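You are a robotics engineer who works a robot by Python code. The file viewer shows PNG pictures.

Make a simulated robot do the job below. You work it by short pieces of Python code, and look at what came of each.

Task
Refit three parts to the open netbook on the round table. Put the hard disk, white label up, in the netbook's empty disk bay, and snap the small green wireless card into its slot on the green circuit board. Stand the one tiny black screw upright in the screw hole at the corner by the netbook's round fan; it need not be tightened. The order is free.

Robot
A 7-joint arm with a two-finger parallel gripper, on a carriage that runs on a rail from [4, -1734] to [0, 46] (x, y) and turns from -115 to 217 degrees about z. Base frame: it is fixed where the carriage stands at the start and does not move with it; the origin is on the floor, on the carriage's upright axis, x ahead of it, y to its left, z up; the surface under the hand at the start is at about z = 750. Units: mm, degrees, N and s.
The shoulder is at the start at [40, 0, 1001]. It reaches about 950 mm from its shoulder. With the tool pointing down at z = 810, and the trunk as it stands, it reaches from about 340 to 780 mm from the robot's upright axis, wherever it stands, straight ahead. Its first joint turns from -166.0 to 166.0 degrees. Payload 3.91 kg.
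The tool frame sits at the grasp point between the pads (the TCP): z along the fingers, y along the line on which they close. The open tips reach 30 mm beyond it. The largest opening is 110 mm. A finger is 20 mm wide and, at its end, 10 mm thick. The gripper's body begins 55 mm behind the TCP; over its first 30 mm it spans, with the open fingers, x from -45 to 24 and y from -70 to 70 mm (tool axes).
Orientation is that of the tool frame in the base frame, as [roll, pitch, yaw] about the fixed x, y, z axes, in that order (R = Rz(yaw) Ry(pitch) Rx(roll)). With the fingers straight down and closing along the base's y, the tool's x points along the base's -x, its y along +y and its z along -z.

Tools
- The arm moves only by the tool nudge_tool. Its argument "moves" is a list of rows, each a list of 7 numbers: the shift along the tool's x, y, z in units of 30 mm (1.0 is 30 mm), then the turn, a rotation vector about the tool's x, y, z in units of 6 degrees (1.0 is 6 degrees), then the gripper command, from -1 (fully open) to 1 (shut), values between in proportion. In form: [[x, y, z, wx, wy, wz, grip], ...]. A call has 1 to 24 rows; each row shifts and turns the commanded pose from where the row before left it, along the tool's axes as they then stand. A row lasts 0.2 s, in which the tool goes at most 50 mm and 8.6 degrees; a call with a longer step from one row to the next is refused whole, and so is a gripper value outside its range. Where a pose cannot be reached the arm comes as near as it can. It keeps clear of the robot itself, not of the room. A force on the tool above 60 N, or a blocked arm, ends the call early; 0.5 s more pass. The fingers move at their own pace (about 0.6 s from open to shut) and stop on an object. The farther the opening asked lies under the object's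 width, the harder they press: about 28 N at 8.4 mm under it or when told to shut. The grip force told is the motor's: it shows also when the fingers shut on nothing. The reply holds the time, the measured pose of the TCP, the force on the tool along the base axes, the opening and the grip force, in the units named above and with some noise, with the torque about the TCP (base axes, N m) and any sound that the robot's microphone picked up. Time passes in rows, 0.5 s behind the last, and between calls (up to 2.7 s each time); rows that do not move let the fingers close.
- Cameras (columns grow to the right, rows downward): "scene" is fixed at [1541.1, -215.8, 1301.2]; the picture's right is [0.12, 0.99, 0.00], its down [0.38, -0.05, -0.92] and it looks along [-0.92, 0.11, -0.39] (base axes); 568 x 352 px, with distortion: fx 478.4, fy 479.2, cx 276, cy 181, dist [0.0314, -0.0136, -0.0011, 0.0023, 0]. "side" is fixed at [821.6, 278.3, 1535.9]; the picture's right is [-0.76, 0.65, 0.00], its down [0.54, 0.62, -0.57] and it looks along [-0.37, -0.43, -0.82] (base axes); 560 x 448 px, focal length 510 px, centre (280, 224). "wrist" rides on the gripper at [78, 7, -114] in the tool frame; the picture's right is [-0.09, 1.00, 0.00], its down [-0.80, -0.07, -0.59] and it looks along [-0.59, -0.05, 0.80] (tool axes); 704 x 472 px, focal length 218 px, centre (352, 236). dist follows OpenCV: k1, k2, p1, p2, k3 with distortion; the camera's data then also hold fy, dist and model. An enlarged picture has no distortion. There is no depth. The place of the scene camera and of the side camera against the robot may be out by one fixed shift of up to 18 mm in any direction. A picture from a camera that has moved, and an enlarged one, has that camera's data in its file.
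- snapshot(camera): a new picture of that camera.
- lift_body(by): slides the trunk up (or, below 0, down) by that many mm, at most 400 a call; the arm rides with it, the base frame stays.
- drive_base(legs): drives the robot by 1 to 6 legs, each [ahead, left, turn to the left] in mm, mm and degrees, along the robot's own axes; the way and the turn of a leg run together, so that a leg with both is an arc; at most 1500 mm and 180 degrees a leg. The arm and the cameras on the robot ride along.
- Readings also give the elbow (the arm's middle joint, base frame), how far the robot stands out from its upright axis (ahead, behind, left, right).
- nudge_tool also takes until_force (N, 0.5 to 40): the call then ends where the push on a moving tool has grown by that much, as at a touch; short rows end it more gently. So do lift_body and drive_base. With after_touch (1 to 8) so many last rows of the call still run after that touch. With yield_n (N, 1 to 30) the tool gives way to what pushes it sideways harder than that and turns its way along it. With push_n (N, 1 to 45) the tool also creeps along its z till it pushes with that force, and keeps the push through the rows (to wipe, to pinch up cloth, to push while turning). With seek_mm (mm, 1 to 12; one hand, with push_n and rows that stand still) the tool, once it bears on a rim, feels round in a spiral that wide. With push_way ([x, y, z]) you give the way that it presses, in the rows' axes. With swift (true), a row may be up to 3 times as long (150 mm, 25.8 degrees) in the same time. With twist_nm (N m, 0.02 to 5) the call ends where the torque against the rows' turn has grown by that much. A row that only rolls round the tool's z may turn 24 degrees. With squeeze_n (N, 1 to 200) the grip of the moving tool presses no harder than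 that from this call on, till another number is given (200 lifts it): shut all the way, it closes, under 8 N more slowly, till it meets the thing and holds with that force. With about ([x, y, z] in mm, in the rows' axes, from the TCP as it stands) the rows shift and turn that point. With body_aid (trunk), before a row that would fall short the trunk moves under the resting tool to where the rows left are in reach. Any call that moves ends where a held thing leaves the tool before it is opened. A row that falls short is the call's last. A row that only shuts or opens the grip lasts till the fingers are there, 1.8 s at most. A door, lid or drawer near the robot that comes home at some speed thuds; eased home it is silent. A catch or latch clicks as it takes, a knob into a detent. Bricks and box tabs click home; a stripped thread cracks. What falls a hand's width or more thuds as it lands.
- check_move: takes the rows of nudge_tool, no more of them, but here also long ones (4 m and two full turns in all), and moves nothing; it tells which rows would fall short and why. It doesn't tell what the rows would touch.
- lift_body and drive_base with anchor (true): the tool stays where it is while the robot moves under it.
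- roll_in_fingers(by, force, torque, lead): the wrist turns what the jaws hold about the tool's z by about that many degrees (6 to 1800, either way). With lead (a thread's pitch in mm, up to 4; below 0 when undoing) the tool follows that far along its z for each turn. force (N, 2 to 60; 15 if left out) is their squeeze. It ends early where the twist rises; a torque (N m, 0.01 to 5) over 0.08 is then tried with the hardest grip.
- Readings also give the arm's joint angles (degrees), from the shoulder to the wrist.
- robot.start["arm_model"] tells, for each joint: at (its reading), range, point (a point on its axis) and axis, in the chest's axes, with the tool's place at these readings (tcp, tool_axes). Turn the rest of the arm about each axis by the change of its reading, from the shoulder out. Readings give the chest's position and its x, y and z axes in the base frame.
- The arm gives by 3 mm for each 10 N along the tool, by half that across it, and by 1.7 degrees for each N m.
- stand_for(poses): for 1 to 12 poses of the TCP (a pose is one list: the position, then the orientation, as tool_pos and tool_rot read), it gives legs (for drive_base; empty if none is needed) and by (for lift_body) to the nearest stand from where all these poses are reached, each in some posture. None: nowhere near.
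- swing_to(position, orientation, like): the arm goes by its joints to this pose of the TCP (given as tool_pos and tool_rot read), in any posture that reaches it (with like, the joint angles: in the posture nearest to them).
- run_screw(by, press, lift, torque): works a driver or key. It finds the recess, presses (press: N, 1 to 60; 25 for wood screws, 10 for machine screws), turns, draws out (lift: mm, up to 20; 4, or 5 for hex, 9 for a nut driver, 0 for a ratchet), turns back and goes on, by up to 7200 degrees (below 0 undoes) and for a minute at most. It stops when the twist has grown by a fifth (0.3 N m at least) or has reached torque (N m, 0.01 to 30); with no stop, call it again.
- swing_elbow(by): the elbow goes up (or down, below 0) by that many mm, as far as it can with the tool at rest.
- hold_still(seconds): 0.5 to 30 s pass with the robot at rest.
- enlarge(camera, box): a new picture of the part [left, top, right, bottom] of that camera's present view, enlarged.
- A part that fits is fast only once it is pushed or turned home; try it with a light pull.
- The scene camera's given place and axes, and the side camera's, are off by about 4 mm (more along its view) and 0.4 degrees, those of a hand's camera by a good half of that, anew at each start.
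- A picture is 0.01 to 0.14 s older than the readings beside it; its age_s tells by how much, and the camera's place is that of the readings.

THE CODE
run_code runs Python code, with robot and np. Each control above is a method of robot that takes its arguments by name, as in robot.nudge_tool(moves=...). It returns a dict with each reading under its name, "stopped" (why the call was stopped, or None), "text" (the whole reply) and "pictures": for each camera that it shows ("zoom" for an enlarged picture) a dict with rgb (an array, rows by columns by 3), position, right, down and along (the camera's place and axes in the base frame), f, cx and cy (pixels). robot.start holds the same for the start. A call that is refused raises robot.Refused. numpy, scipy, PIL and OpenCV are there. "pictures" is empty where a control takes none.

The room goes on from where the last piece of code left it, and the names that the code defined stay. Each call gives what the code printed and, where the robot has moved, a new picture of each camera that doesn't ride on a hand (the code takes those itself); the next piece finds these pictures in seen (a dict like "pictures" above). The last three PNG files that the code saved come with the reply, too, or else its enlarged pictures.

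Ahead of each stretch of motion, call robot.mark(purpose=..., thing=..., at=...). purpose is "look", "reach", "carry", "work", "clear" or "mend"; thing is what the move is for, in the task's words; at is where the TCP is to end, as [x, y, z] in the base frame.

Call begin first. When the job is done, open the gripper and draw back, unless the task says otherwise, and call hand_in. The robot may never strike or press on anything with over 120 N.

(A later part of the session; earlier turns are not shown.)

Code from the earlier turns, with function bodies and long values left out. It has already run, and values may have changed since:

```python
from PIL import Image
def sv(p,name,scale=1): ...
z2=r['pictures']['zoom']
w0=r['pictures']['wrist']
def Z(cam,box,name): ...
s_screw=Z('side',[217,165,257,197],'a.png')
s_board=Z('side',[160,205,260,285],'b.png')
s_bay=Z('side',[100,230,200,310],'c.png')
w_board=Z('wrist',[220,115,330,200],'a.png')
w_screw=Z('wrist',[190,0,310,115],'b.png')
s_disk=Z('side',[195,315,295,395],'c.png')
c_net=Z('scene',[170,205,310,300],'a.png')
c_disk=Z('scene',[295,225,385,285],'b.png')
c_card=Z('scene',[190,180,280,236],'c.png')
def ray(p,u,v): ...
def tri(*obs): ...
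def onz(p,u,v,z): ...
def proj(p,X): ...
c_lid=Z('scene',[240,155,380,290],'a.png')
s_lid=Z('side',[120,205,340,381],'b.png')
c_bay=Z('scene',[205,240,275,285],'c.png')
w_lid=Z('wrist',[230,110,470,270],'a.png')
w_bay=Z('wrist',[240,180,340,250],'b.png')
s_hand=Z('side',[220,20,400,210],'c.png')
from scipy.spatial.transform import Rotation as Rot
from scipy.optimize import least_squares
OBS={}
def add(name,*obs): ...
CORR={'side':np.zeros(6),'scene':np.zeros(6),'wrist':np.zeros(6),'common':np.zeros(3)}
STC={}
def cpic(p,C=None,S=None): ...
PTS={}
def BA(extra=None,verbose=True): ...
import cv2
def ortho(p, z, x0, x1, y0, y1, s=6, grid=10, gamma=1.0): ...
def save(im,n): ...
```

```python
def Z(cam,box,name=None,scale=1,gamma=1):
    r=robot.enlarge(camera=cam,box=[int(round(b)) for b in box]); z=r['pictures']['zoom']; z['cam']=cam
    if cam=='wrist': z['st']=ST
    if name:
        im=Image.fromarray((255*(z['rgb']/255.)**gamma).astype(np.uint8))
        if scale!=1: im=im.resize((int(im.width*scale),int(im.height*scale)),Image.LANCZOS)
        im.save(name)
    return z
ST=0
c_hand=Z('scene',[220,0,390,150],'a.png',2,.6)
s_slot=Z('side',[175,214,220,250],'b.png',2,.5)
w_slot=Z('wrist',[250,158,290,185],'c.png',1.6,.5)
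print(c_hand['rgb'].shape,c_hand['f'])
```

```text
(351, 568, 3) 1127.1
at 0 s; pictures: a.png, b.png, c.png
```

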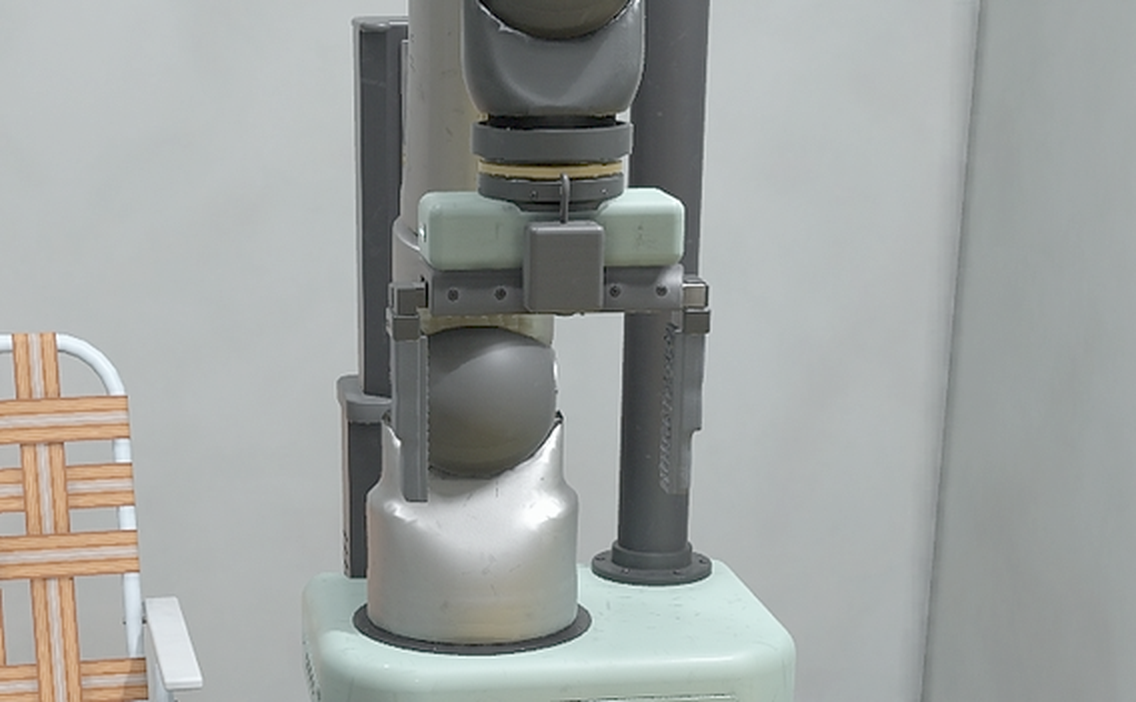

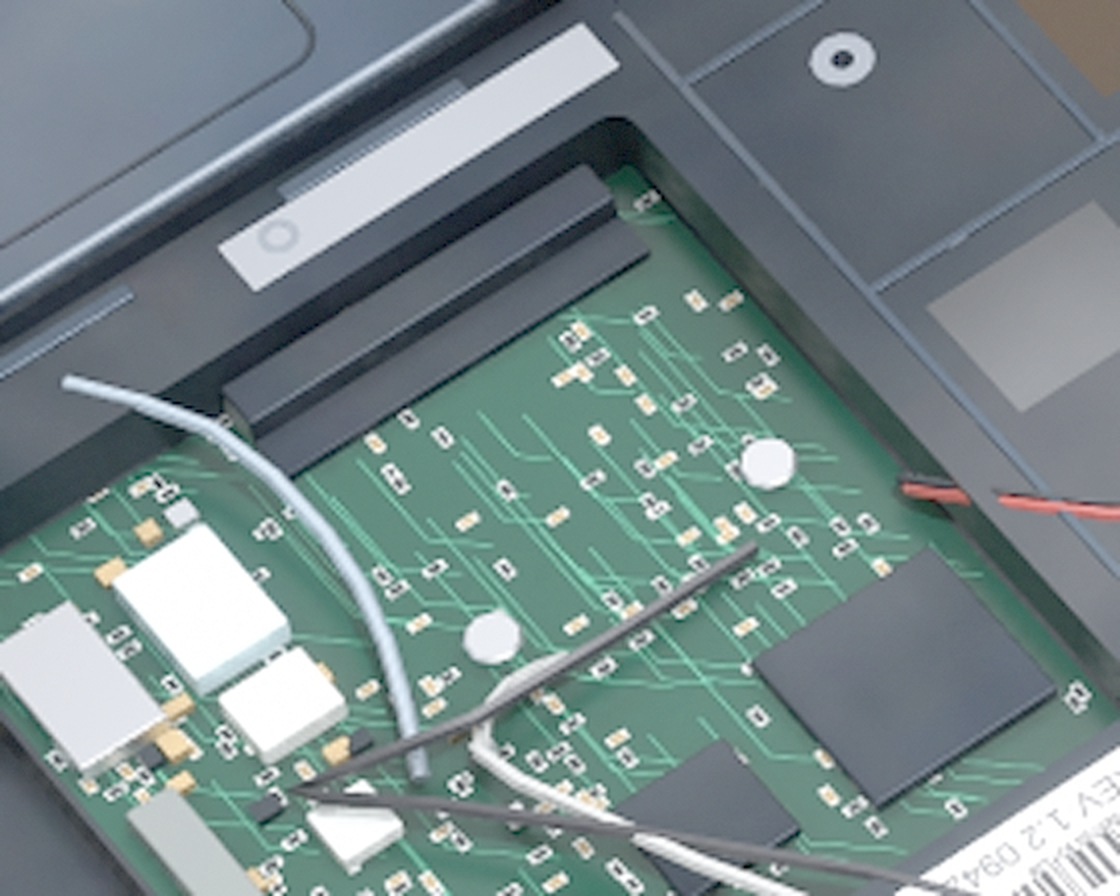

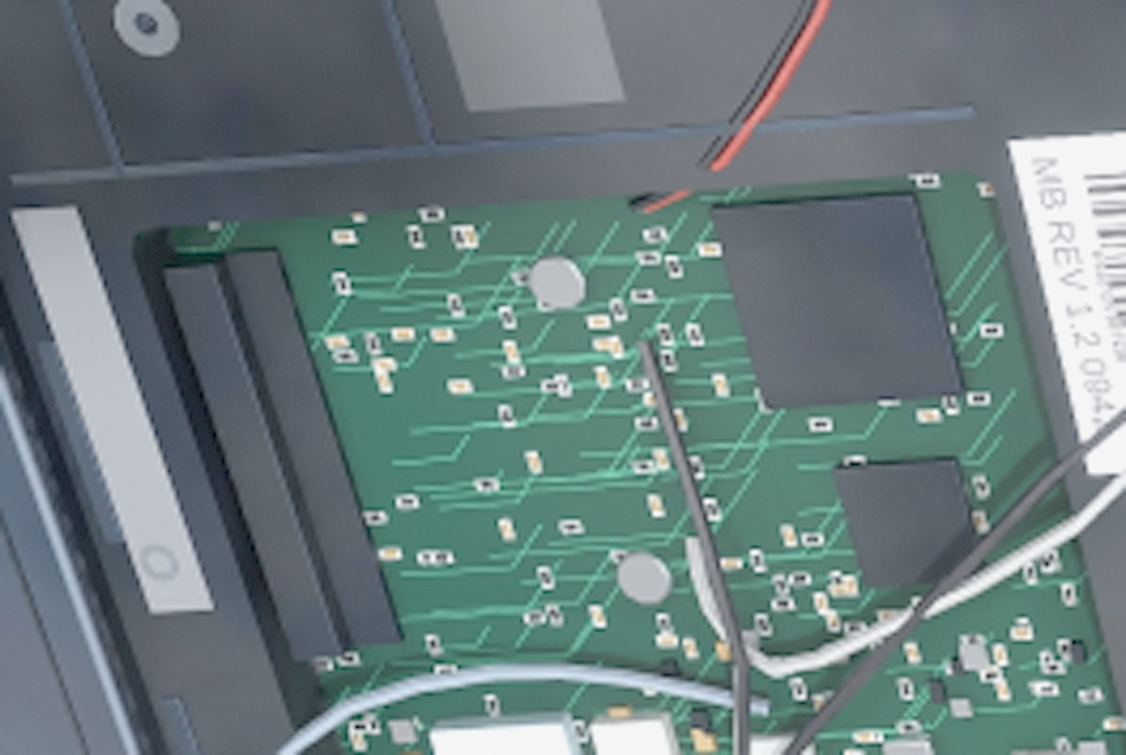

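```python
def T(*o): return tri(*[(cpic(p),u,v) for p,u,v in o])
for n,a,b in [('roof back L',(584,165),(165,268)),('roof front L',(613,197),(218,264)),('lip front L',(651,251),(276,250)),('roof back R',(222,386),(296,661)),('roof front R',(248,422),(343,656)),('lip front R',(286,476),(399,640)),('so1',(768,461),(556,282)),('so2',(492,636),(643,577)),('smd1',(599,435),(459,386)),('smd2',(468,521),(506,529)),('smd3',(505,568),(545,577)),('smd4',(696,300),(344,237))]:
    print(n,T((s_slot,a[0]/2,a[1]/2),(w_slot,b[0]/1.6,b[1]/1.6)))
def pose(r): return np.array(r['tool_pos'],float),Rot.from_euler('xyz',r['tool_rot'],degrees=True).as_matrix()
P0,R0=pose(robot.start)
def tool(X): return R0.T@(X-P0)
for n,a,b in [('rail screw +y',(548,578),(661,291)),('rail screw 2',(487,527),(615,291)),('rail screw -y',(289,365),(453,295)),('box top +y',(388,442),(601,228)),('box bottom +y',(388,555),(601,310)),('box top -y',(303,378),(528,230)),('green top corner',(592,470),(680,200)),('tip +y outer',(625,852),(688,492)),('tip -y inner',(318,590),(428,501))]:
    X,e=T((s_hand,a[0]/2,a[1]/2),(c_hand,b[0]/2,b[1]/2)); print(n,tool(X),e)
s_card=Z('side',[288,171,323,199],'a.png',2)
c_card2=Z('scene',[226,193,250,208],'b.png',2)
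c_scr=Z('scene',[190,212,214,227],'c.png',2)
```

```text
roof back L (array([ 577.2, -234.3,  757.2]), [0.06, 0.06])
roof front L (array([ 577.3, -230.2,  757.4]), [0.13, 0.13])
lip front L (array([ 577.2, -226.2,  754.9]), [0.09, 0.09])
roof back R (array([ 609.2, -234.8,  758.1]), [0.02, 0.02])
roof front R (array([ 609.4, -231.2,  757.5]), [0.06, 0.06])
lip front R (array([ 609.3, -227.2,  755. ]), [0.07, 0.07])
so1 (array([ 581.7, -205.3,  754.9]), [0.05, 0.05])
so2 (array([ 605.9, -205.8,  754.9]), [0.01, 0.01])
smd1 (array([ 589.5, -215.9,  753.9]), [0.09, 0.09])
smd2 (array([ 601.2, -215.9,  754.1]), [0.11, 0.11])
smd3 (array([ 603.1, -210.1,  758.4]), [2.02, 2.02])
smd4 (array([ 577., -221.,  754.]), [0.07, 0.07])
rail screw +y [-24.62  44.55 -60.22] [0.02, 0.02]
rail screw 2 [-24.76  23.95 -60.66] [0.05, 0.05]
rail screw -y [-24.98 -47.85 -60.78] [0.1, 0.1]
box top +y [-44.58  13.04 -90.58] [0.13, 0.13]
box bottom +y [-45.28  13.48 -56.48] [0.47, 0.47]
box top -y [-44.13 -17.47 -89.43] [1.13, 1.13]
green top corner [-22.01  52.71 -98.11] [0.63, 0.63]
tip +y outer [-9.99 63.76 34.21] [0.09, 0.09]
tip -y inner [-12.   -57.94  33.6 ] [0.06, 0.06]
at 0 s; pictures: a.png, b.png, c.png
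```

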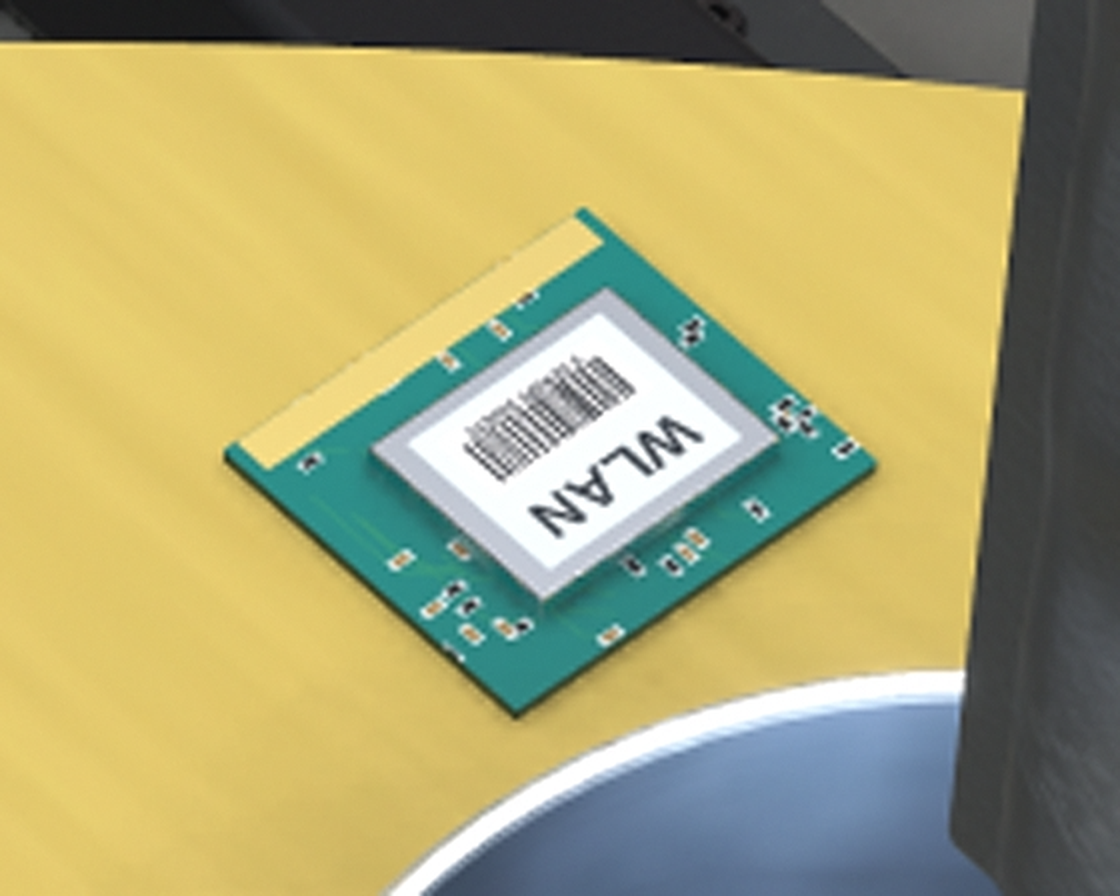

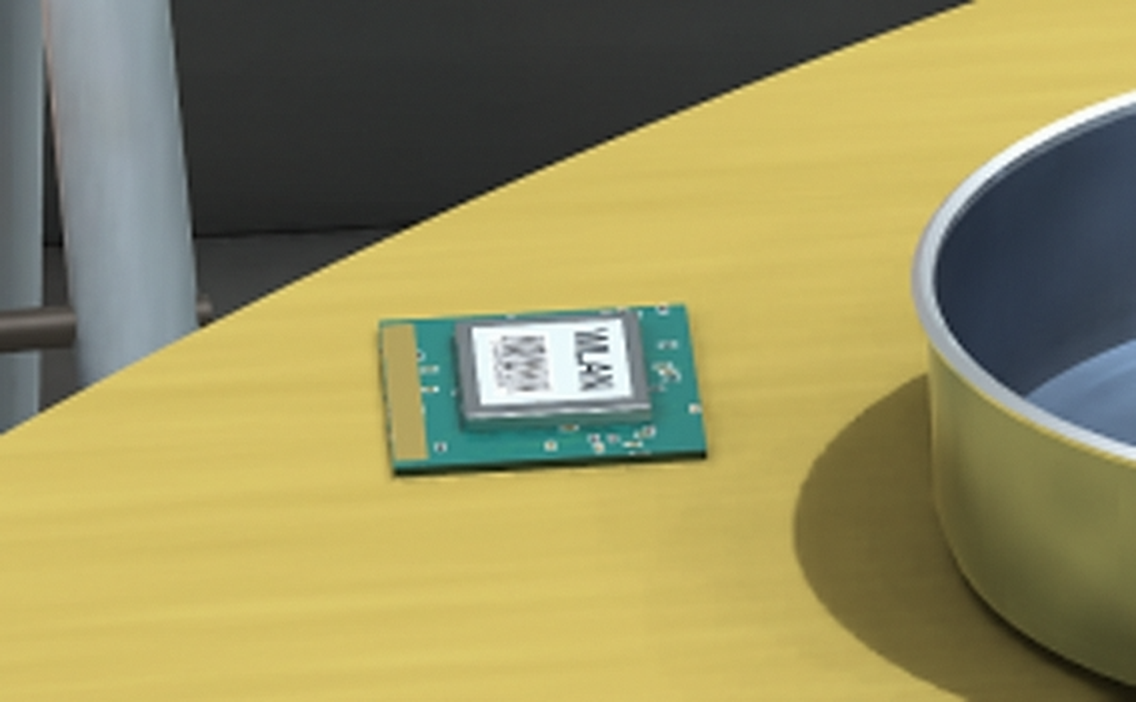

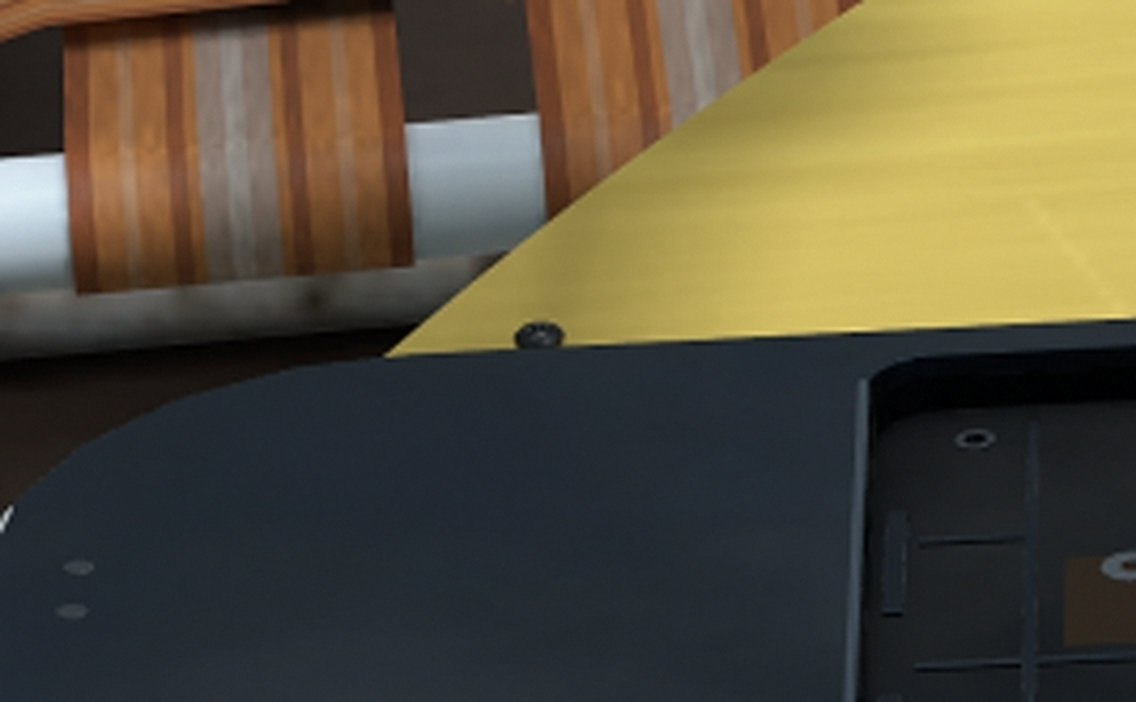

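```python
def draw(p,lines,scale=2,gamma=1,pts=(),col=(255,0,0)):
    q=cpic(p); im=(255*(p['rgb']/255.)**gamma).astype(np.uint8)
    im=cv2.resize(im,None,fx=scale,fy=scale,interpolation=cv2.INTER_CUBIC)
    for L in lines:
        uv=np.array([proj(q,X) for X in L])*scale-.5
        cv2.polylines(im,[np.round(uv*16).astype(np.int32)],False,col,1,cv2.LINE_AA,4)
    for X in pts:
        uv=proj(q,X)*scale-.5; cv2.circle(im,tuple(np.round(uv*16).astype(int)),3*16,(0,255,255),1,cv2.LINE_AA,4)
    return im
def fingers(P,R,w):
    L=[]
    for s in(1,-1):
        y=s*w/2;y2=s*(w/2+10)
        L.append([P+R@np.array(v) for v in[(10,y,-20),(10,y,30),(-10,y,30),(-10,y,-20)]])
        L.append([P+R@np.array(v) for v in[(10,y,30),(10,y2,30),(10,y2,5)]])
    return L
w_fl=Z('wrist',[225,188,305,242]); w_fr=Z('wrist',[400,176,480,230])
save(draw(w_fl,fingers(P0,R0,110),1.6,.5),'a.png'); save(draw(w_fr,fingers(P0,R0,110),1.6,.5),'b.png')
# lid back edge: from side silhouette and scene
for u,v in [(500,636),(900,342)]:
    print([onz(cpic(s_lid),u/2,v/2,z) for z in (876,882)])
for u,v in [(944,230),(925,820)]:
    print([onz(cpic(w_lid),u/2,v/2,z) for z in (876,882,888)])
# LCD edge, others
q=dict(robot.start['pictures']['side']);q['cam']='side'
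for n,u,v in [('lcd',338,342),('lcd',248,430),('redhandle',350,330),('speaker',176,370),('dish',295,212)]: print(n,onz(cpic(q),u,v,744))
```

```text
[array([699.82,  11.25, 876.  ]), array([700.9,  13.7, 882. ])]
[array([558.57,  13.76, 876.  ]), array([560.95,  16.18, 882.  ])]
[array([533.49,  18.81, 876.  ]), array([531.84,  17.9 , 882.  ]), array([530.19,  17.  , 888.  ])]
[array([714.83,  15.74, 876.  ]), array([709.71,  14.9 , 882.  ]), array([704.59,  14.05, 888.  ])]
lcd [541.52 100.16 744.  ]
lcd [736.29 111.31 744.  ]
redhandle [512.14  98.17 744.  ]
speaker [766.09 -31.86 744.  ]
dish [ 421.59 -139.7   744.  ]
at 0 s; pictures: a.png, b.png
```

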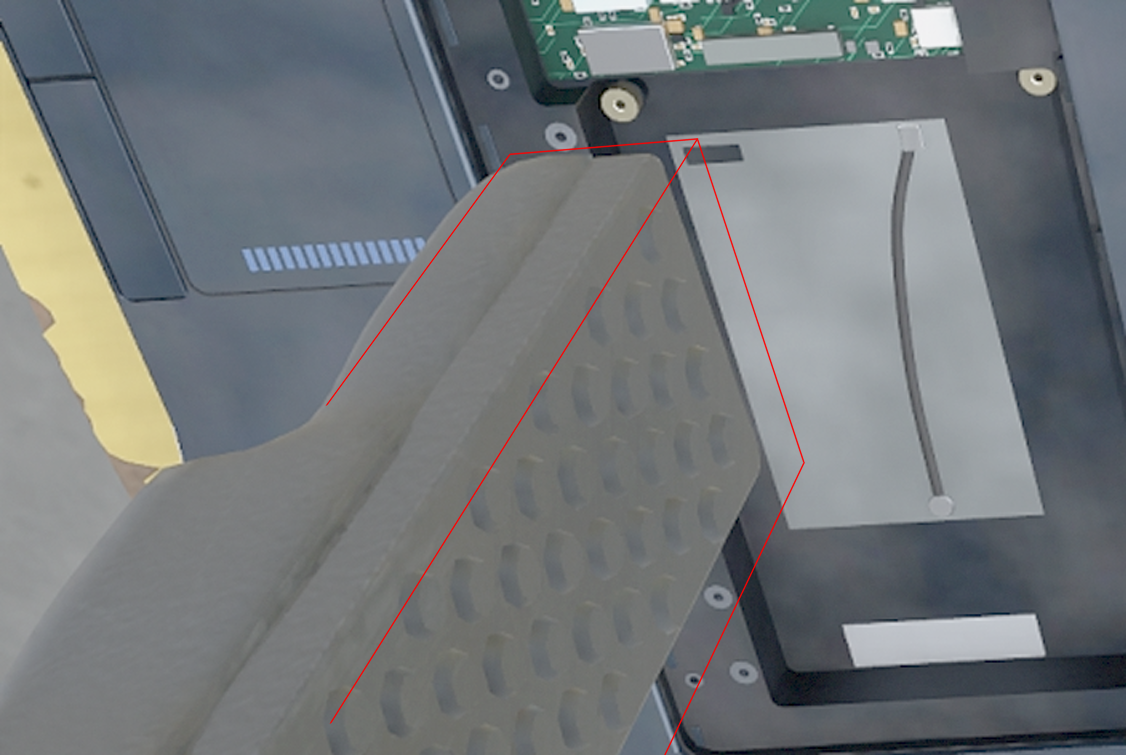

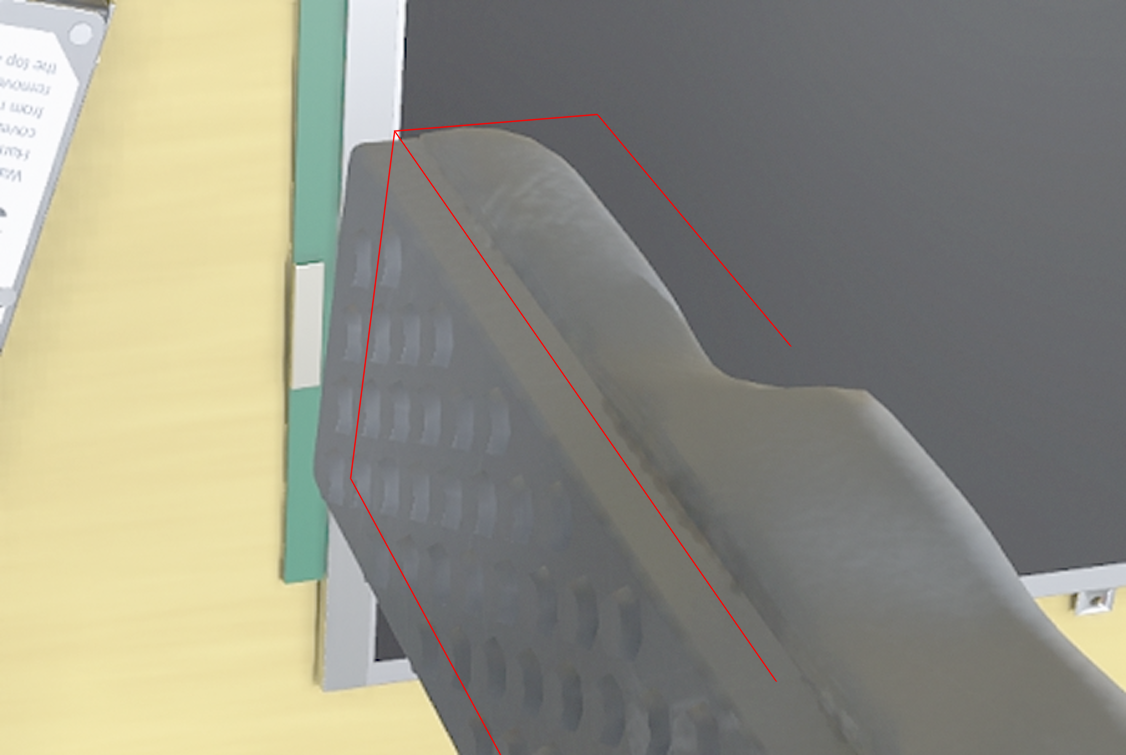

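```python
FIX=[]  # (pic, point in base frame, u, v, sigma px)
for p,v,uv in [(w_fl,(9.5,-55,30),(655,154)),(w_fl,(-9.5,-55,30),(762,465)),(w_fr,(9.5,55,30),(353,146)),(w_fr,(-9.5,55,30),(313,478))]:
    FIX.append((p,P0+R0@np.array(v),uv[0]/1.6,uv[1]/1.6,3.))
FIX.append((s_hand,P0+R0@np.array((-9.5,-55,30)),318/2,590/2,1.5))
FIX.append((c_hand,P0+R0@np.array((-9.5,-55,30)),428/2,501/2,1.))
FIX.append((c_hand,P0+R0@np.array((-9.5,65,30)),690/2,493/2,1.5))
def extra(C,S,P):
    out=[]
    for p,X,u,v,sg in FIX: out.extend((proj(cpic(p,C,{}),X)-[u,v])/sg)
    return out
for n,a,b in [('roofFL',(613,197),(218,264)),('lipL',(651,251),(276,250)),('roofFR',(248,422),(343,656)),('lipR',(286,476),(399,640)),('so1',(768,461),(556,282)),('so2',(492,636),(643,577)),('smd1',(599,435),(459,386)),('smd2',(468,521),(506,529)),('smd4',(696,300),(344,237))]:
    add(n,(s_slot,a[0]/2,a[1]/2),(w_slot,b[0]/1.6,b[1]/1.6))
add('lidtab1',(s_lid,509,100),(w_lid,445,60),(c_lid,298.5,29)); add('lidtab2',(s_lid,121.5,376),(c_lid,365,163.5))
BA(extra)
```

```text
big d1 scene None [-2.56 -0.62]
cost 28.208581669565017 {'side': array([-2.34, -0.79,  5.61, -0.1 ,  0.  , -0.15]), 'scene': array([ 2.25, -0.83,  9.59, -0.02,  0.08,  0.1 ]), 'wrist': array([ 2.46, -0.17,  0.06, -0.  , -0.09,  0.16]), 'common': array([-10.49,  -1.07,  -5.28])}
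wrist sd [0.56 0.52 0.37 0.18 0.17 0.11]
hole [ 510.51 -152.65  767.87] [0.99 0.98 1.64]
boss1 [ 637.18 -220.47  762.65] [1.25 1.25 1.69]
boss2 [ 638.82 -155.8   762.92] [1.21 1.08 1.64]
ra [ 639.   -228.54  768.29] [1.24 1.26 1.67]
rb [ 628.93 -234.73  768.25] [1.23 1.27 1.67]
rc [ 740.39 -230.16  768.59] [1.53 1.36 1.73]
rd [ 724.48 -229.81  768.51] [1.48 1.34 1.72]
re [ 752.72 -158.8   769.02] [1.52 1.19 1.7 ]
rbrass [ 676.54 -233.75  768.36] [1.36 1.31 1.7 ]
f1 [ 645.15 -217.08  757.71] [1.28 1.25 1.71]
f2 [ 646.29 -173.3   757.79] [1.25 1.14 1.67]
f3 [ 719.7  -175.02  758.03] [1.45 1.21 1.72]
f4 [ 718.74 -218.71  757.98] [1.47 1.32 1.75]
power [ 748.25 -137.86  773.22] [1.5  1.14 1.67]
screw [ 458.74 -265.7   753.64] [1.12 1.35 1.85]
card1 [ 377.28 -158.91  749.75] [1.14 1.05 1.88]
card2 [ 377.28 -185.66  749.83] [1.16 1.13 1.9 ]
card3 [ 347.13 -185.57  749.4 ] [1.28 1.16 1.96]
card4 [ 347.41 -159.04  749.6 ] [1.27 1.09 1.94]
d1 [627.    69.5  759.77] [1.19 1.01 1.7 ]
d2 [715.39  45.9  759.72] [1.42 1.07 1.73]
d3 [699.9  -13.76 759.67] [1.36 1.01 1.69]
d4 [611.01   8.92 758.59] [1.16 0.93 1.67]
dhub [669.06  25.23 759.59] [1.29 1.   1.69]
rf [ 552.25 -154.48  768.25] [1.03 1.01 1.62]
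rg [ 555.65 -222.14  767.92] [1.09 1.2  1.67]
rh [ 530.83 -219.68  767.96] [1.06 1.18 1.68]
fan [ 523.82 -177.77  766.86] [1.02 1.06 1.66]
roofFL [ 574.65 -224.75  764.98] [1.11 1.21 1.67]
lipL [ 574.64 -220.86  762.6 ] [1.11 1.2  1.67]
roofFR [ 606.23 -225.76  765.02] [1.17 1.23 1.67]
lipR [ 606.18 -221.87  762.57] [1.17 1.22 1.68]
so1 [ 579.01 -200.21  762.67] [1.1  1.14 1.65]
so2 [ 602.84 -200.82  762.58] [1.15 1.16 1.66]
smd1 [ 586.66 -210.75  761.57] [1.13 1.18 1.67]
smd2 [ 598.23 -210.7   761.75] [1.15 1.19 1.67]
smd4 [ 574.41 -215.73  761.71] [1.11 1.19 1.67]
lidtab1 [504.62   6.58 895.44] [0.65 0.58 1.22]
lidtab2 [765.02   0.42 894.79] [1.4  0.93 1.4 ]
at 0 s; pictures: none, as the robot has not moved
```

```python
from scipy.interpolate import CubicSpline, PchipInterpolator
def Rtool(az,tilt=0.,roll=0.):
    # az: azimuth of tool x; tilt>0: hand's top leans toward tool +x (camera side)
    a=np.radians(az); x=np.array([np.cos(a),np.sin(a),0]); z=np.array([0,0,-1.]); y=np.cross(z,x)
    return np.array([x,y,z]).T@Rot.from_euler('y',-tilt,degrees=True).as_matrix()@Rot.from_euler('x',roll,degrees=True).as_matrix()
def G(w): return float(np.clip(1-2*w/110,-1,1))
def rows_from(P,R,seq):
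    rows=[]
    for p,r,g in seq:
        rows.append([*(R.T@(p-P)/30),*(Rot.from_matrix(R.T@r).as_rotvec(degrees=True)/6),g]); P,R=p,r
    return [[float(v) for v in r] for r in rows]
def path(W,step=36,turn=7.5,n=None):
    # W: list of [tipx,tipy,tipz,az,tilt,roll,grip]; smooth, eased; returns TCP poses
    W=np.array(W,float); d=np.diff(W,axis=0)
    L=np.maximum(np.linalg.norm(d[:,:3],axis=1)/step,np.linalg.norm(d[:,3:6],axis=1)/turn)+1e-3
    t=np.r_[0,np.cumsum(L)]; f=PchipInterpolator(t,W)
    tt=np.linspace(0,t[-1],600); Q=f(tt); dq=np.diff(Q,axis=0)
    s=np.r_[0,np.cumsum(np.maximum(np.linalg.norm(dq[:,:3],axis=1)/step,np.linalg.norm(dq[:,3:6],axis=1)/turn)+1e-9)]
    n=n or int(np.ceil(s[-1]+1.6))
    w=np.ones(n)
    if n>=5: w[0]=.45;w[1]=.85;w[-1]=.35;w[-2]=.75
    elif n>=3: w[0]=.7;w[-1]=.5
    ss=np.cumsum(w)/w.sum()*s[-1]; out=[]
    for q in f(np.interp(ss,s,tt)):
        R=Rtool(*q[3:6]); out.append((q[:3]-30*R[:,2],R,float(np.clip(q[6],-1,1))))
    return out
def boxpts(x,y,z,n=5): return np.array(np.meshgrid(np.linspace(*x,n),np.linspace(*y,n),np.linspace(*z,n))).reshape(3,-1).T
def handpts(w):
    a=np.linspace(0,2*np.pi,16)
    cyl=[np.c_[r*np.cos(a),r*np.sin(a),np.full(16,z)] for r,z in[(36,-110),(37,-130),(42,-160),(48,-200),(48,-240)]]
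    return np.vstack([boxpts((-24,24),(-58,58),(-105,-55)),boxpts((-45,-24),(-18,18),(-97,-55),7),boxpts((70,118),(-12,28),(-155,-103)),
      boxpts((-10,10),(w/2,w/2+15),(-70,0)),boxpts((-10,10),(-w/2-15,-w/2),(-70,0)),boxpts((-10,10),(w/2,w/2+10),(0,30)),boxpts((-10,10),(-w/2-10,-w/2),(0,30))]+cyl)
def lid_dist(X):
    y=X[:,1]+0.0236*(X[:,0]-635); a=np.radians(44)
    u=(y-5)*np.cos(a)+(X[:,2]-901)*np.sin(a); v=-(y-5)*np.sin(a)+(X[:,2]-901)*np.cos(a)
    d=np.c_[np.maximum(abs(X[:,0]-635)-136,0),np.maximum(np.maximum(u-1,-185-u),0),np.maximum(np.maximum(v,-16-v),0)]
    return np.linalg.norm(d,axis=1).min()
def clear(seq,held=None):
    return np.array([lid_dist((np.vstack([handpts(55*(1-g) if held is None else 106)]+([held] if held is not None else [])))@R.T+p) for p,R,g in seq]).round(0)
LAST=robot.start
def now():
    return pose(LAST)
def tip(r=None):
    P,R=pose(r or LAST); return P+30*R[:,2]
def go(seq,**k):
    global LAST,ST
    P,R=now(); rows=rows_from(P,R,seq)
    for i in range(0,len(rows),24):
        LAST=robot.nudge_tool(moves=rows[i:i+24],**k); ST+=1
        if LAST['stopped']: break
    print(LAST['text']); print('tip',tip()); return LAST
dc=np.mean([PTS[k] for k in('d1','d2','d3','d4')],0); u=(PTS['d2']+PTS['d3']-PTS['d1']-PTS['d4']);u[2]=0;u/=np.linalg.norm(u); v=np.array([-u[1],u[0],0])
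az=np.degrees(np.arctan2(v[1],v[0])); TH=21
Rg=Rtool(az,TH); print(az,Rg)
gp=dc+3.8*u+5*v; gp[2]=759.6-6+10*np.sin(np.radians(TH))
pre=gp-20*Rg[:,2]; via=gp-165*Rg[:,2]+[0,10,0]; via2=gp-70*Rg[:,2]+[0,2,0]
t0=tip()
seq=path([[*t0,179.9,0,0,-1],[*via,az+8,TH-1,0,-1],[*via2,az,TH,0,-1],[*pre,az,TH,0,-1]])
print(len(seq),clear(seq),gp,pre)
print(robot.check_move(moves=rows_from(*now(),seq))['text'])
Rb=Rtool(268.7,TH); pb=np.array([690,-194,773])-30*Rb[:,2]
print(robot.stand_for(poses=[[*map(float,pb),*map(float,Rot.from_matrix(Rb).as_euler('xyz',degrees=True))]])['text'])
```

```text
75.3705904854372 [[ 0.24  0.97 -0.09]
 [ 0.9  -0.25 -0.35]
 [-0.36  0.   -0.93]]
19 [145. 148. 149. 141. 134. 128. 123. 118. 113. 107. 101.  96.  88.  70.  50.  41.  28.  14.  13.] [668.26  31.52 757.18] [670.07  38.46 775.86]
every row is in reach
legs: [[0.5, -222.6, 0.0]]
by: 0.0
at 0 s; pictures: scene, side
```

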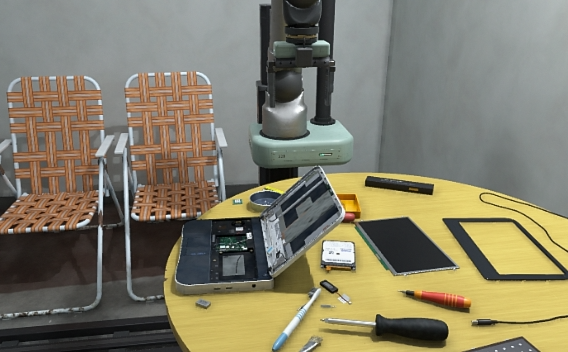

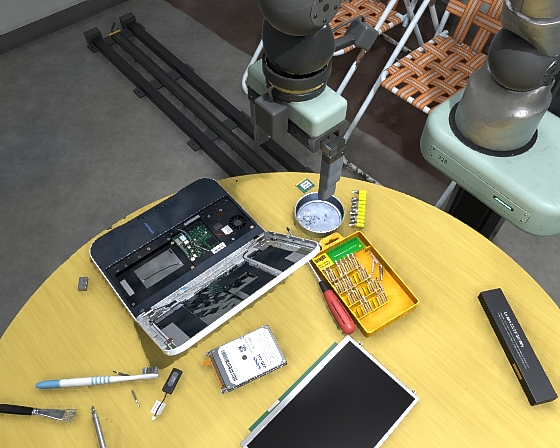

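```python
def TP(t,az,tilt=0,roll=0,g=-1):
    R=Rtool(az,tilt,roll); return (np.array(t,float)-30*R[:,2],R,g)
def chk(L): 
    print(robot.check_move(moves=rows_from(*now(),L))['text'])
chk([TP(via,az,TH),TP(gp,az,TH),TP(via,az,TH),TP([660,0,980],140,TH),TP([660,-120,960],210,TH),TP([690,-194,860],268.7,TH),TP([690,-194,773],268.7,TH)])
chk([TP([660,-120,960],210,TH),TP([690,-194,830],268.7,TH),TP([690,-194,773],268.7,TH)])
am=robot.start['arm_model']
def fk(q):
    p=np.array(am['tcp'],float);R=np.array(am['tool_axes']).T; pts=[np.array(x,float) for x in am['point']]
    for i in range(6,-1,-1):
        Q=Rot.from_rotvec(np.radians(q[i]-am['at'][i])*np.array(am['axis'][i])).as_matrix();c=np.array(am['point'][i],float)
        p=c+Q@(p-c);R=Q@R
        for j in range(i+1,7): pts[j]=c+Q@(pts[j]-c)
    return p,R,pts
for e in (2,10,20,30,40,50,60,70):
    q=np.array(am['at']);q[3]=e;print(e,np.linalg.norm(fk(q)[2][5]-[40,0,0]))
def sf(L): print(robot.stand_for(poses=[[*map(float,p),*map(float,Rot.from_matrix(R).as_euler('xyz',degrees=True))] for p,R,g in L])['text'])
sf([TP(gp,az,TH)]); sf([TP(gp,az,TH),TP([690,-194,773],268.7,TH)]); sf([TP([362,-172,749],270),TP([590,-208,768],270)]); sf([TP([362,-172,749],90),TP([590,-208,768],90)])
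```

```text
every row is in reach
every row is in reach
2 741.1571585434702
10 743.7312646310163
20 741.8574956638124
30 734.3419668369846
40 721.242003370741
50 702.6575392464563
60 678.7303786299102
70 649.64315353783
legs: [[-0.1, 50.3, 0.0]]
by: 0.0
legs: []
by: 0.0
legs: []
by: 0.0
legs: []
by: 0.0
at 0 s; pictures: scene, side
```

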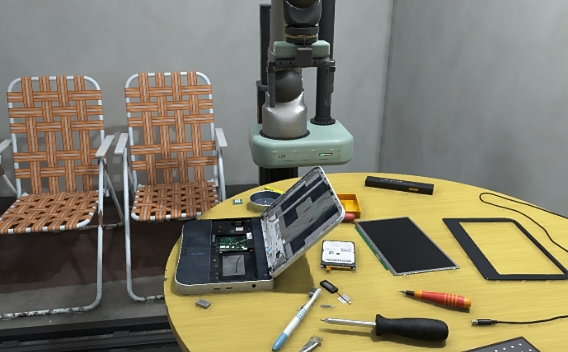

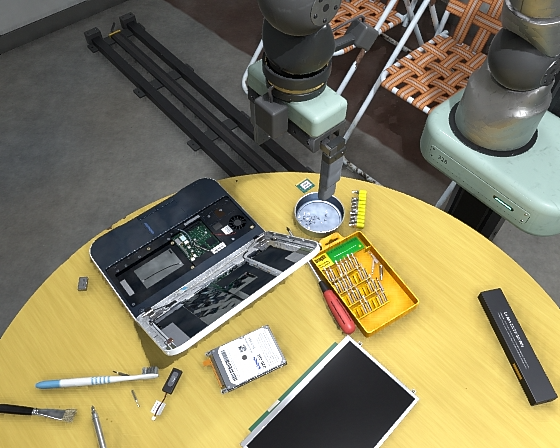

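```python
def mark(purpose,thing,t,R): robot.mark(purpose=purpose,thing=thing,at=[round(float(x),1) for x in np.array(t)-30*R[:,2]])
mark('reach','hard disk',gp,Rg)
go(seq)
P,R=now(); print(tip()-pre, Rot.from_matrix(R@Rg.T).as_rotvec(degrees=True))
w1=Z('wrist',[250,120,450,254],'a.png',1.8,.8)
c1=Z('scene',[290,170,410,285],'b.png',2,.8)
s1=Z('side',[180,290,310,400],'c.png',2,.8)
```

```text
clock: 4.3
tool_pos: [672.7, 48.0, 804.9]
tool_rot: [-179.7, 21.0, 75.9]
wrist_force: [-0.2, 0.0, 0.3]
wrist_torque: [-0.01, 0.01, -0.02]
grip_width: 109.9
grasp_force: 0.2
joint angles: [-19.7, 59.6, -17.7, 66.0, -4.5, 64.6, 115.8]
elbow: [370.9, 104.1, 1162.3]
joints allow a turn about the tool's z of: [80.0, -310.0]
trunk travel left (down, up): [-446.0, 144.0]
robot x, y, heading: [-0.0, -1.1, -0.1]
stands out: [749.0, 209.0, 256.0, 1944.0]
chest position: [1.0, -0.5, 1001.1]
chest axes: [[1.0, 0.0, 0.0], [0.0, 1.0, 0.0], [0.0, 0.0, 1.0]]
tip [669.93  37.61 776.89]
[-0.14 -0.84  1.04] [0.07 0.27 0.42]
at 4 s; pictures: scene, side, a.png, b.png, c.png
```

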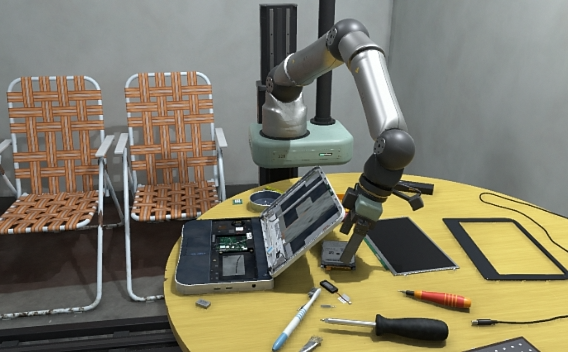

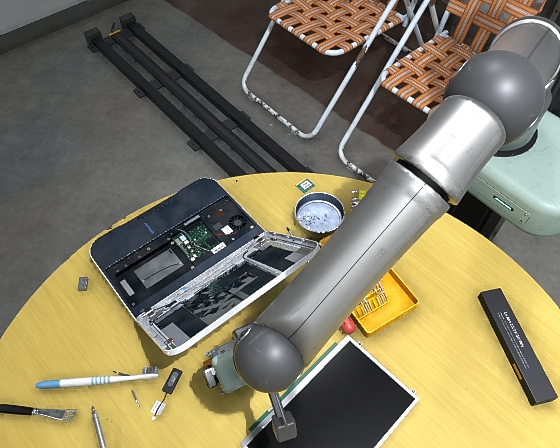

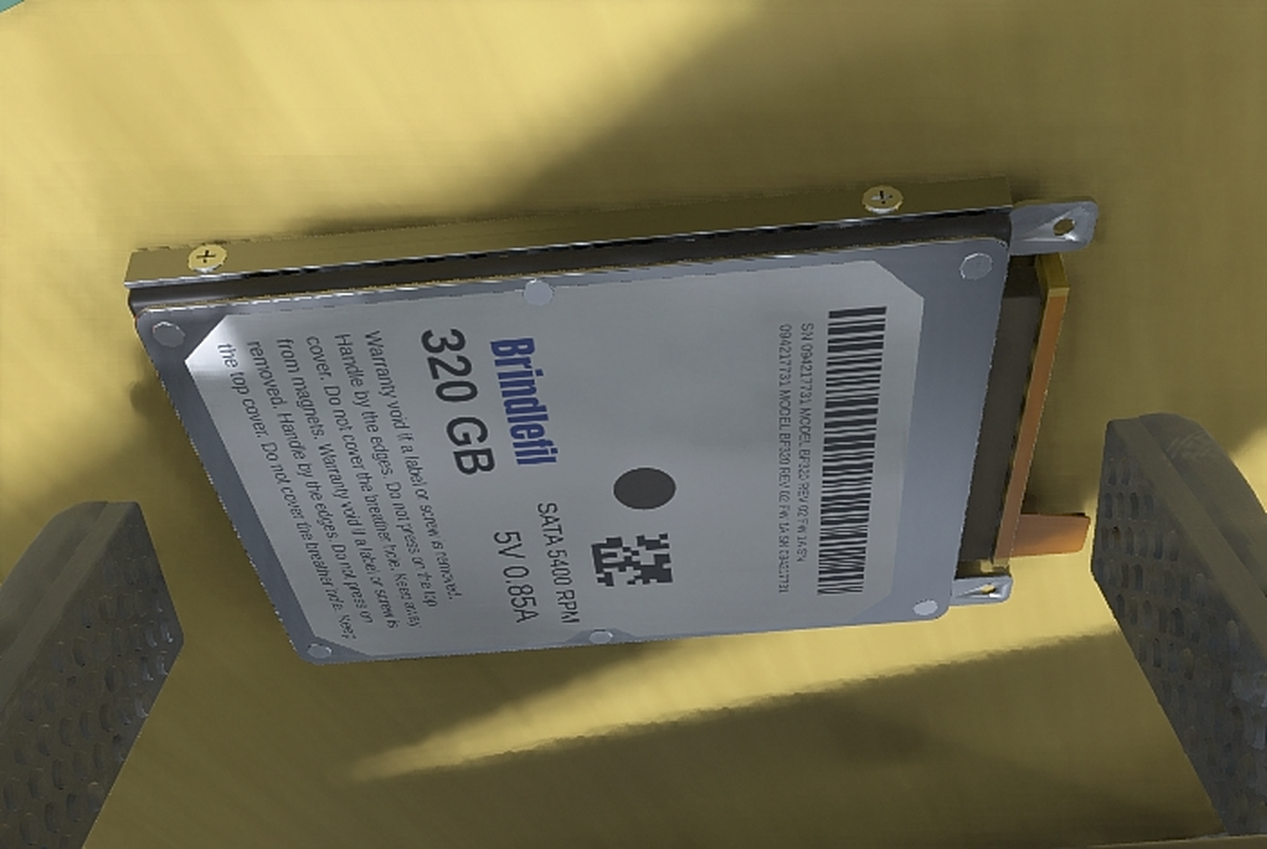

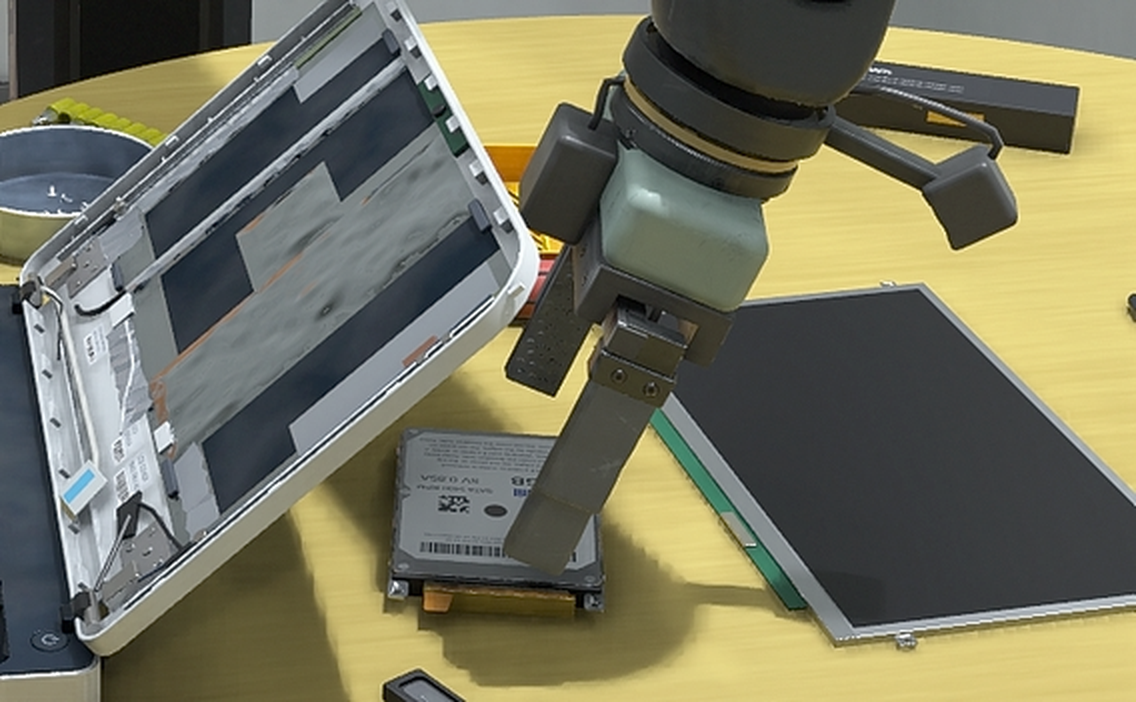

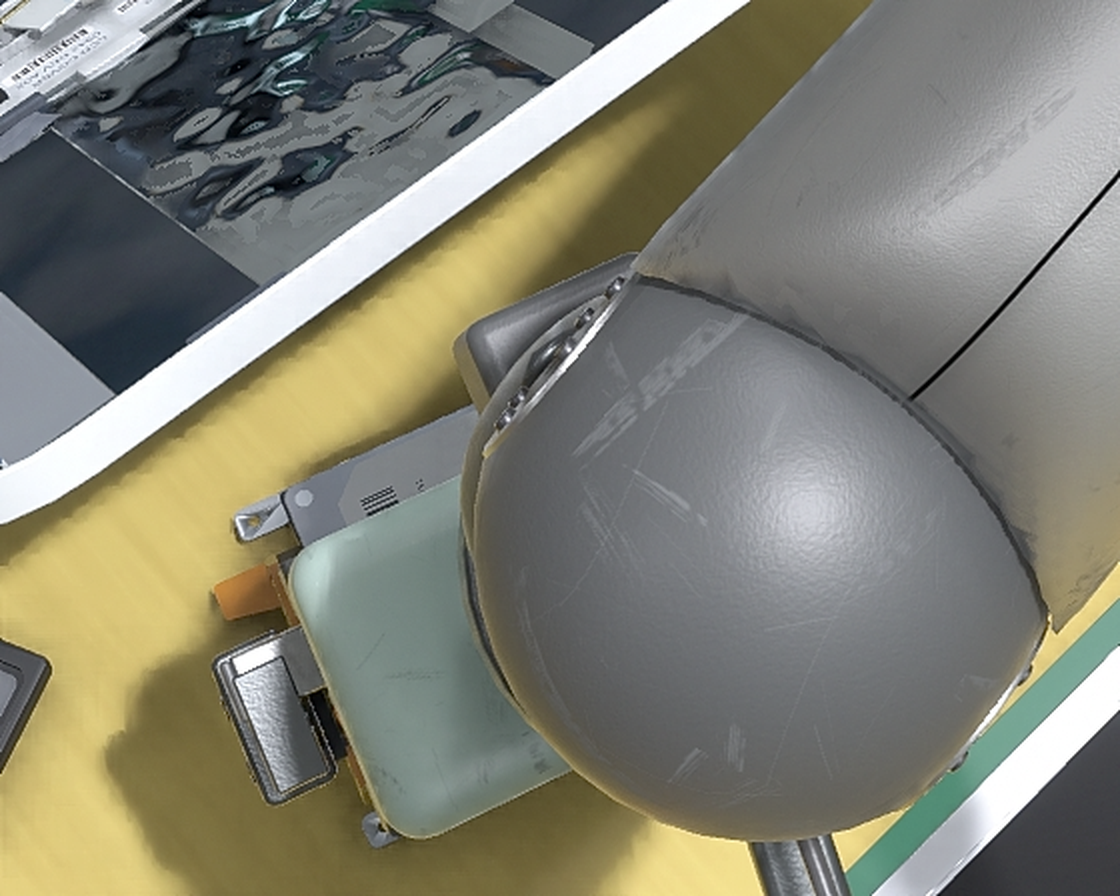

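```python
rs=[robot.enlarge(camera='wrist',box=[250,120,450,254]) for i in range(4)]
for r in rs: p=r['pictures']['zoom']; print(r.get('tool_pos'),r.get('tool_rot'),p['position'],p['along']*100,p['right']*100, r.get('clock'))
print(rs[0].keys())
def camtool(p,P,R): return R.T@(p['position']-P), R.T@np.array([p['right'],p['down'],p['along']]).T
print(camtool(w0,P0,R0)[0],camtool(w1,*now())[0],Rot.from_matrix(camtool(w0,P0,R0)[1].T@camtool(w1,*now())[1]).as_rotvec(degrees=True))
k=1.8
for n,uv in [('d1',(167,334)),('d2',(976,266)),('d3',(925,607)),('d4',(319,651)),('dhub',(644.5,488))]: add(n,(w1,uv[0]/k,uv[1]/k))
add('dm1',(w1,538/k,292/k),(s_disk,357.5,328.5),(c_disk,362.5,160)); add('dm2',(w1,601/k,637/k),(s_disk,262.5,126))
add('ear1',(w1,1064/k,227/k),(s_disk,157,429)); add('ear2',(w1,988/k,591/k),(s_disk,72,219))
OBS['d1']=[o for o in OBS['d1'] if o[0]['cam']!='scene']; OBS['d4']=[o for o in OBS['d4'] if o[0]['cam']!='scene']
P1,R1=now()
FIX.append((c1,P1+R1@np.array((9.7,-55,30)),555/2,398/2,1.)); FIX.append((c1,P1+R1@np.array((-9.7,-55,30)),505/2,376/2,1.))
BA(extra)
for n,uv,zs in [('end near',(134,308),[758.5,759.5]),('end far',(300,655),[759.5]),('conn near',(1068,291),[758,759]),('conn far',(1020,512),[758,759]),('body end',(1006,250),[759.5])]:
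    for z in zs:
        X=onz(cpic(w1),uv[0]/k,uv[1]/k,z); print(n,X,R1.T@(X-P1))
save(w1['rgb'][:10,:10],'a.png')
```

```text
None None [707.2 156.7 881.3] [-26.07 -80.4  -53.44] [ 94.49 -32.6    2.95] None
None None [707.2 156.7 881.3] [-26.07 -80.4  -53.44] [ 94.49 -32.6    2.95] None
None None [707.2 156.7 881.3] [-26.07 -80.4  -53.44] [ 94.49 -32.6    2.95] None
None None [707.2 156.7 881.3] [-26.07 -80.4  -53.44] [ 94.49 -32.6    2.95] None
dict_keys(['stopped', 'text', '3.52 times; it has an f, cx and cy of its own', 'pictures'])
[  76.71    7.16 -113.69] [  78.89    6.39 -112.15] [-0.3  -0.08  0.33]
cost 31.556386266751357 {'side': array([-1.27, -1.58,  2.84,  0.08,  0.09, -0.33]), 'scene': array([2.06, 0.68, 5.53, 0.19, 0.01, 0.05]), 'wrist': array([ 2.35,  0.82, -0.12,  0.32, -0.04,  0.11]), 'common': array([-7.67, -0.14, -7.9 ])}
wrist sd [0.4  0.34 0.37 0.11 0.11 0.1 ]
hole [ 509.05 -153.11  765.82] [0.53 0.5  0.65]
boss1 [ 636.39 -221.14  759.89] [0.58 0.57 0.64]
boss2 [ 637.96 -156.08  760.23] [0.49 0.49 0.57]
ra [ 638.26 -229.25  765.54] [0.59 0.58 0.64]
rb [ 628.15 -235.5   765.55] [0.6  0.58 0.65]
rc [ 740.13 -230.75  765.33] [0.6  0.66 0.7 ]
rd [ 724.14 -230.42  765.33] [0.59 0.64 0.69]
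re [ 752.42 -158.93  765.78] [0.5  0.59 0.65]
rbrass [ 675.97 -234.47  765.42] [0.62 0.62 0.69]
f1 [ 644.37 -217.71  754.88] [0.59 0.58 0.65]
f2 [ 645.46 -173.67  755.  ] [0.52 0.52 0.6 ]
f3 [ 719.21 -175.29  754.87] [0.52 0.58 0.64]
f4 [ 718.31 -219.26  754.77] [0.59 0.63 0.68]
power [ 747.91 -137.87  770.06] [0.51 0.57 0.64]
screw [ 457.07 -266.94  751.58] [0.74 0.7  0.87]
card1 [ 374.99 -159.65  748.11] [0.68 0.67 0.96]
card2 [ 375.01 -186.55  748.16] [0.72 0.7  0.99]
card3 [ 344.85 -186.49  747.94] [0.89 0.77 1.04]
card4 [ 345.12 -159.8   748.18] [0.86 0.75 1.04]
d1 [625.55  70.02 756.91] [0.4  0.39 0.62]
d2 [714.52  46.91 756.92] [0.31 0.42 0.52]
d3 [698.98 -13.08 756.78] [0.33 0.43 0.51]
d4 [609.9    9.7  756.53] [0.43 0.47 0.69]
dhub [668.15  26.1  756.83] [0.33 0.4  0.51]
rf [ 551.01 -154.89  766.01] [0.51 0.49 0.61]
rg [ 554.5  -222.94  765.58] [0.61 0.57 0.68]
rh [ 529.56 -220.51  765.74] [0.61 0.57 0.69]
fan [ 522.45 -178.36  764.72] [0.56 0.54 0.68]
roofFL [ 573.58 -225.5   762.57] [0.58 0.56 0.67]
lipL [ 573.55 -221.6   760.17] [0.58 0.55 0.65]
roofFR [ 605.31 -226.47  762.45] [0.57 0.56 0.64]
lipR [ 605.25 -222.56  759.99] [0.57 0.56 0.64]
so1 [ 577.92 -200.83  760.24] [0.54 0.52 0.63]
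so2 [ 601.86 -201.4   760.04] [0.54 0.53 0.62]
smd1 [ 585.61 -211.41  759.09] [0.56 0.54 0.64]
smd2 [ 597.24 -211.34  759.21] [0.55 0.54 0.64]
smd4 [ 573.31 -216.44  759.28] [0.57 0.54 0.64]
lidtab1 [503.7    6.93 894.4 ] [0.39 0.43 0.74]
lidtab2 [765.09   1.34 892.55] [0.54 0.63 0.81]
dm1 [667.47  60.53 756.9 ] [0.33 0.38 0.54]
dm2 [651.31  -2.1  757.01] [0.37 0.52 0.68]
ear1 [724.69  45.76 753.42] [0.32 0.53 0.7 ]
ear2 [708.14 -15.88 754.39] [0.33 0.55 0.67]
end near [625.49  75.51 758.5 ] [ 30.8  -52.29  38.15]
end near [626.17  76.16 759.5 ] [ 31.18 -51.8   36.93]
end far [609.11  13.29 759.5 ] [-29.62 -52.91  60.28]
conn near [723.75  40.67 758.  ] [21.78 51.52 41.61]
conn near [723.63  41.6  759.  ] [22.24 51.17 40.36]
conn far [714.52   4.77 758.  ] [-12.83  51.38  54.89]
conn far [714.48   5.98 759.  ] [-12.1   51.04  53.54]
body end [717.7   50.08 759.5 ] [28.39 43.34 37.51]
at 4 s; pictures: a.png
```

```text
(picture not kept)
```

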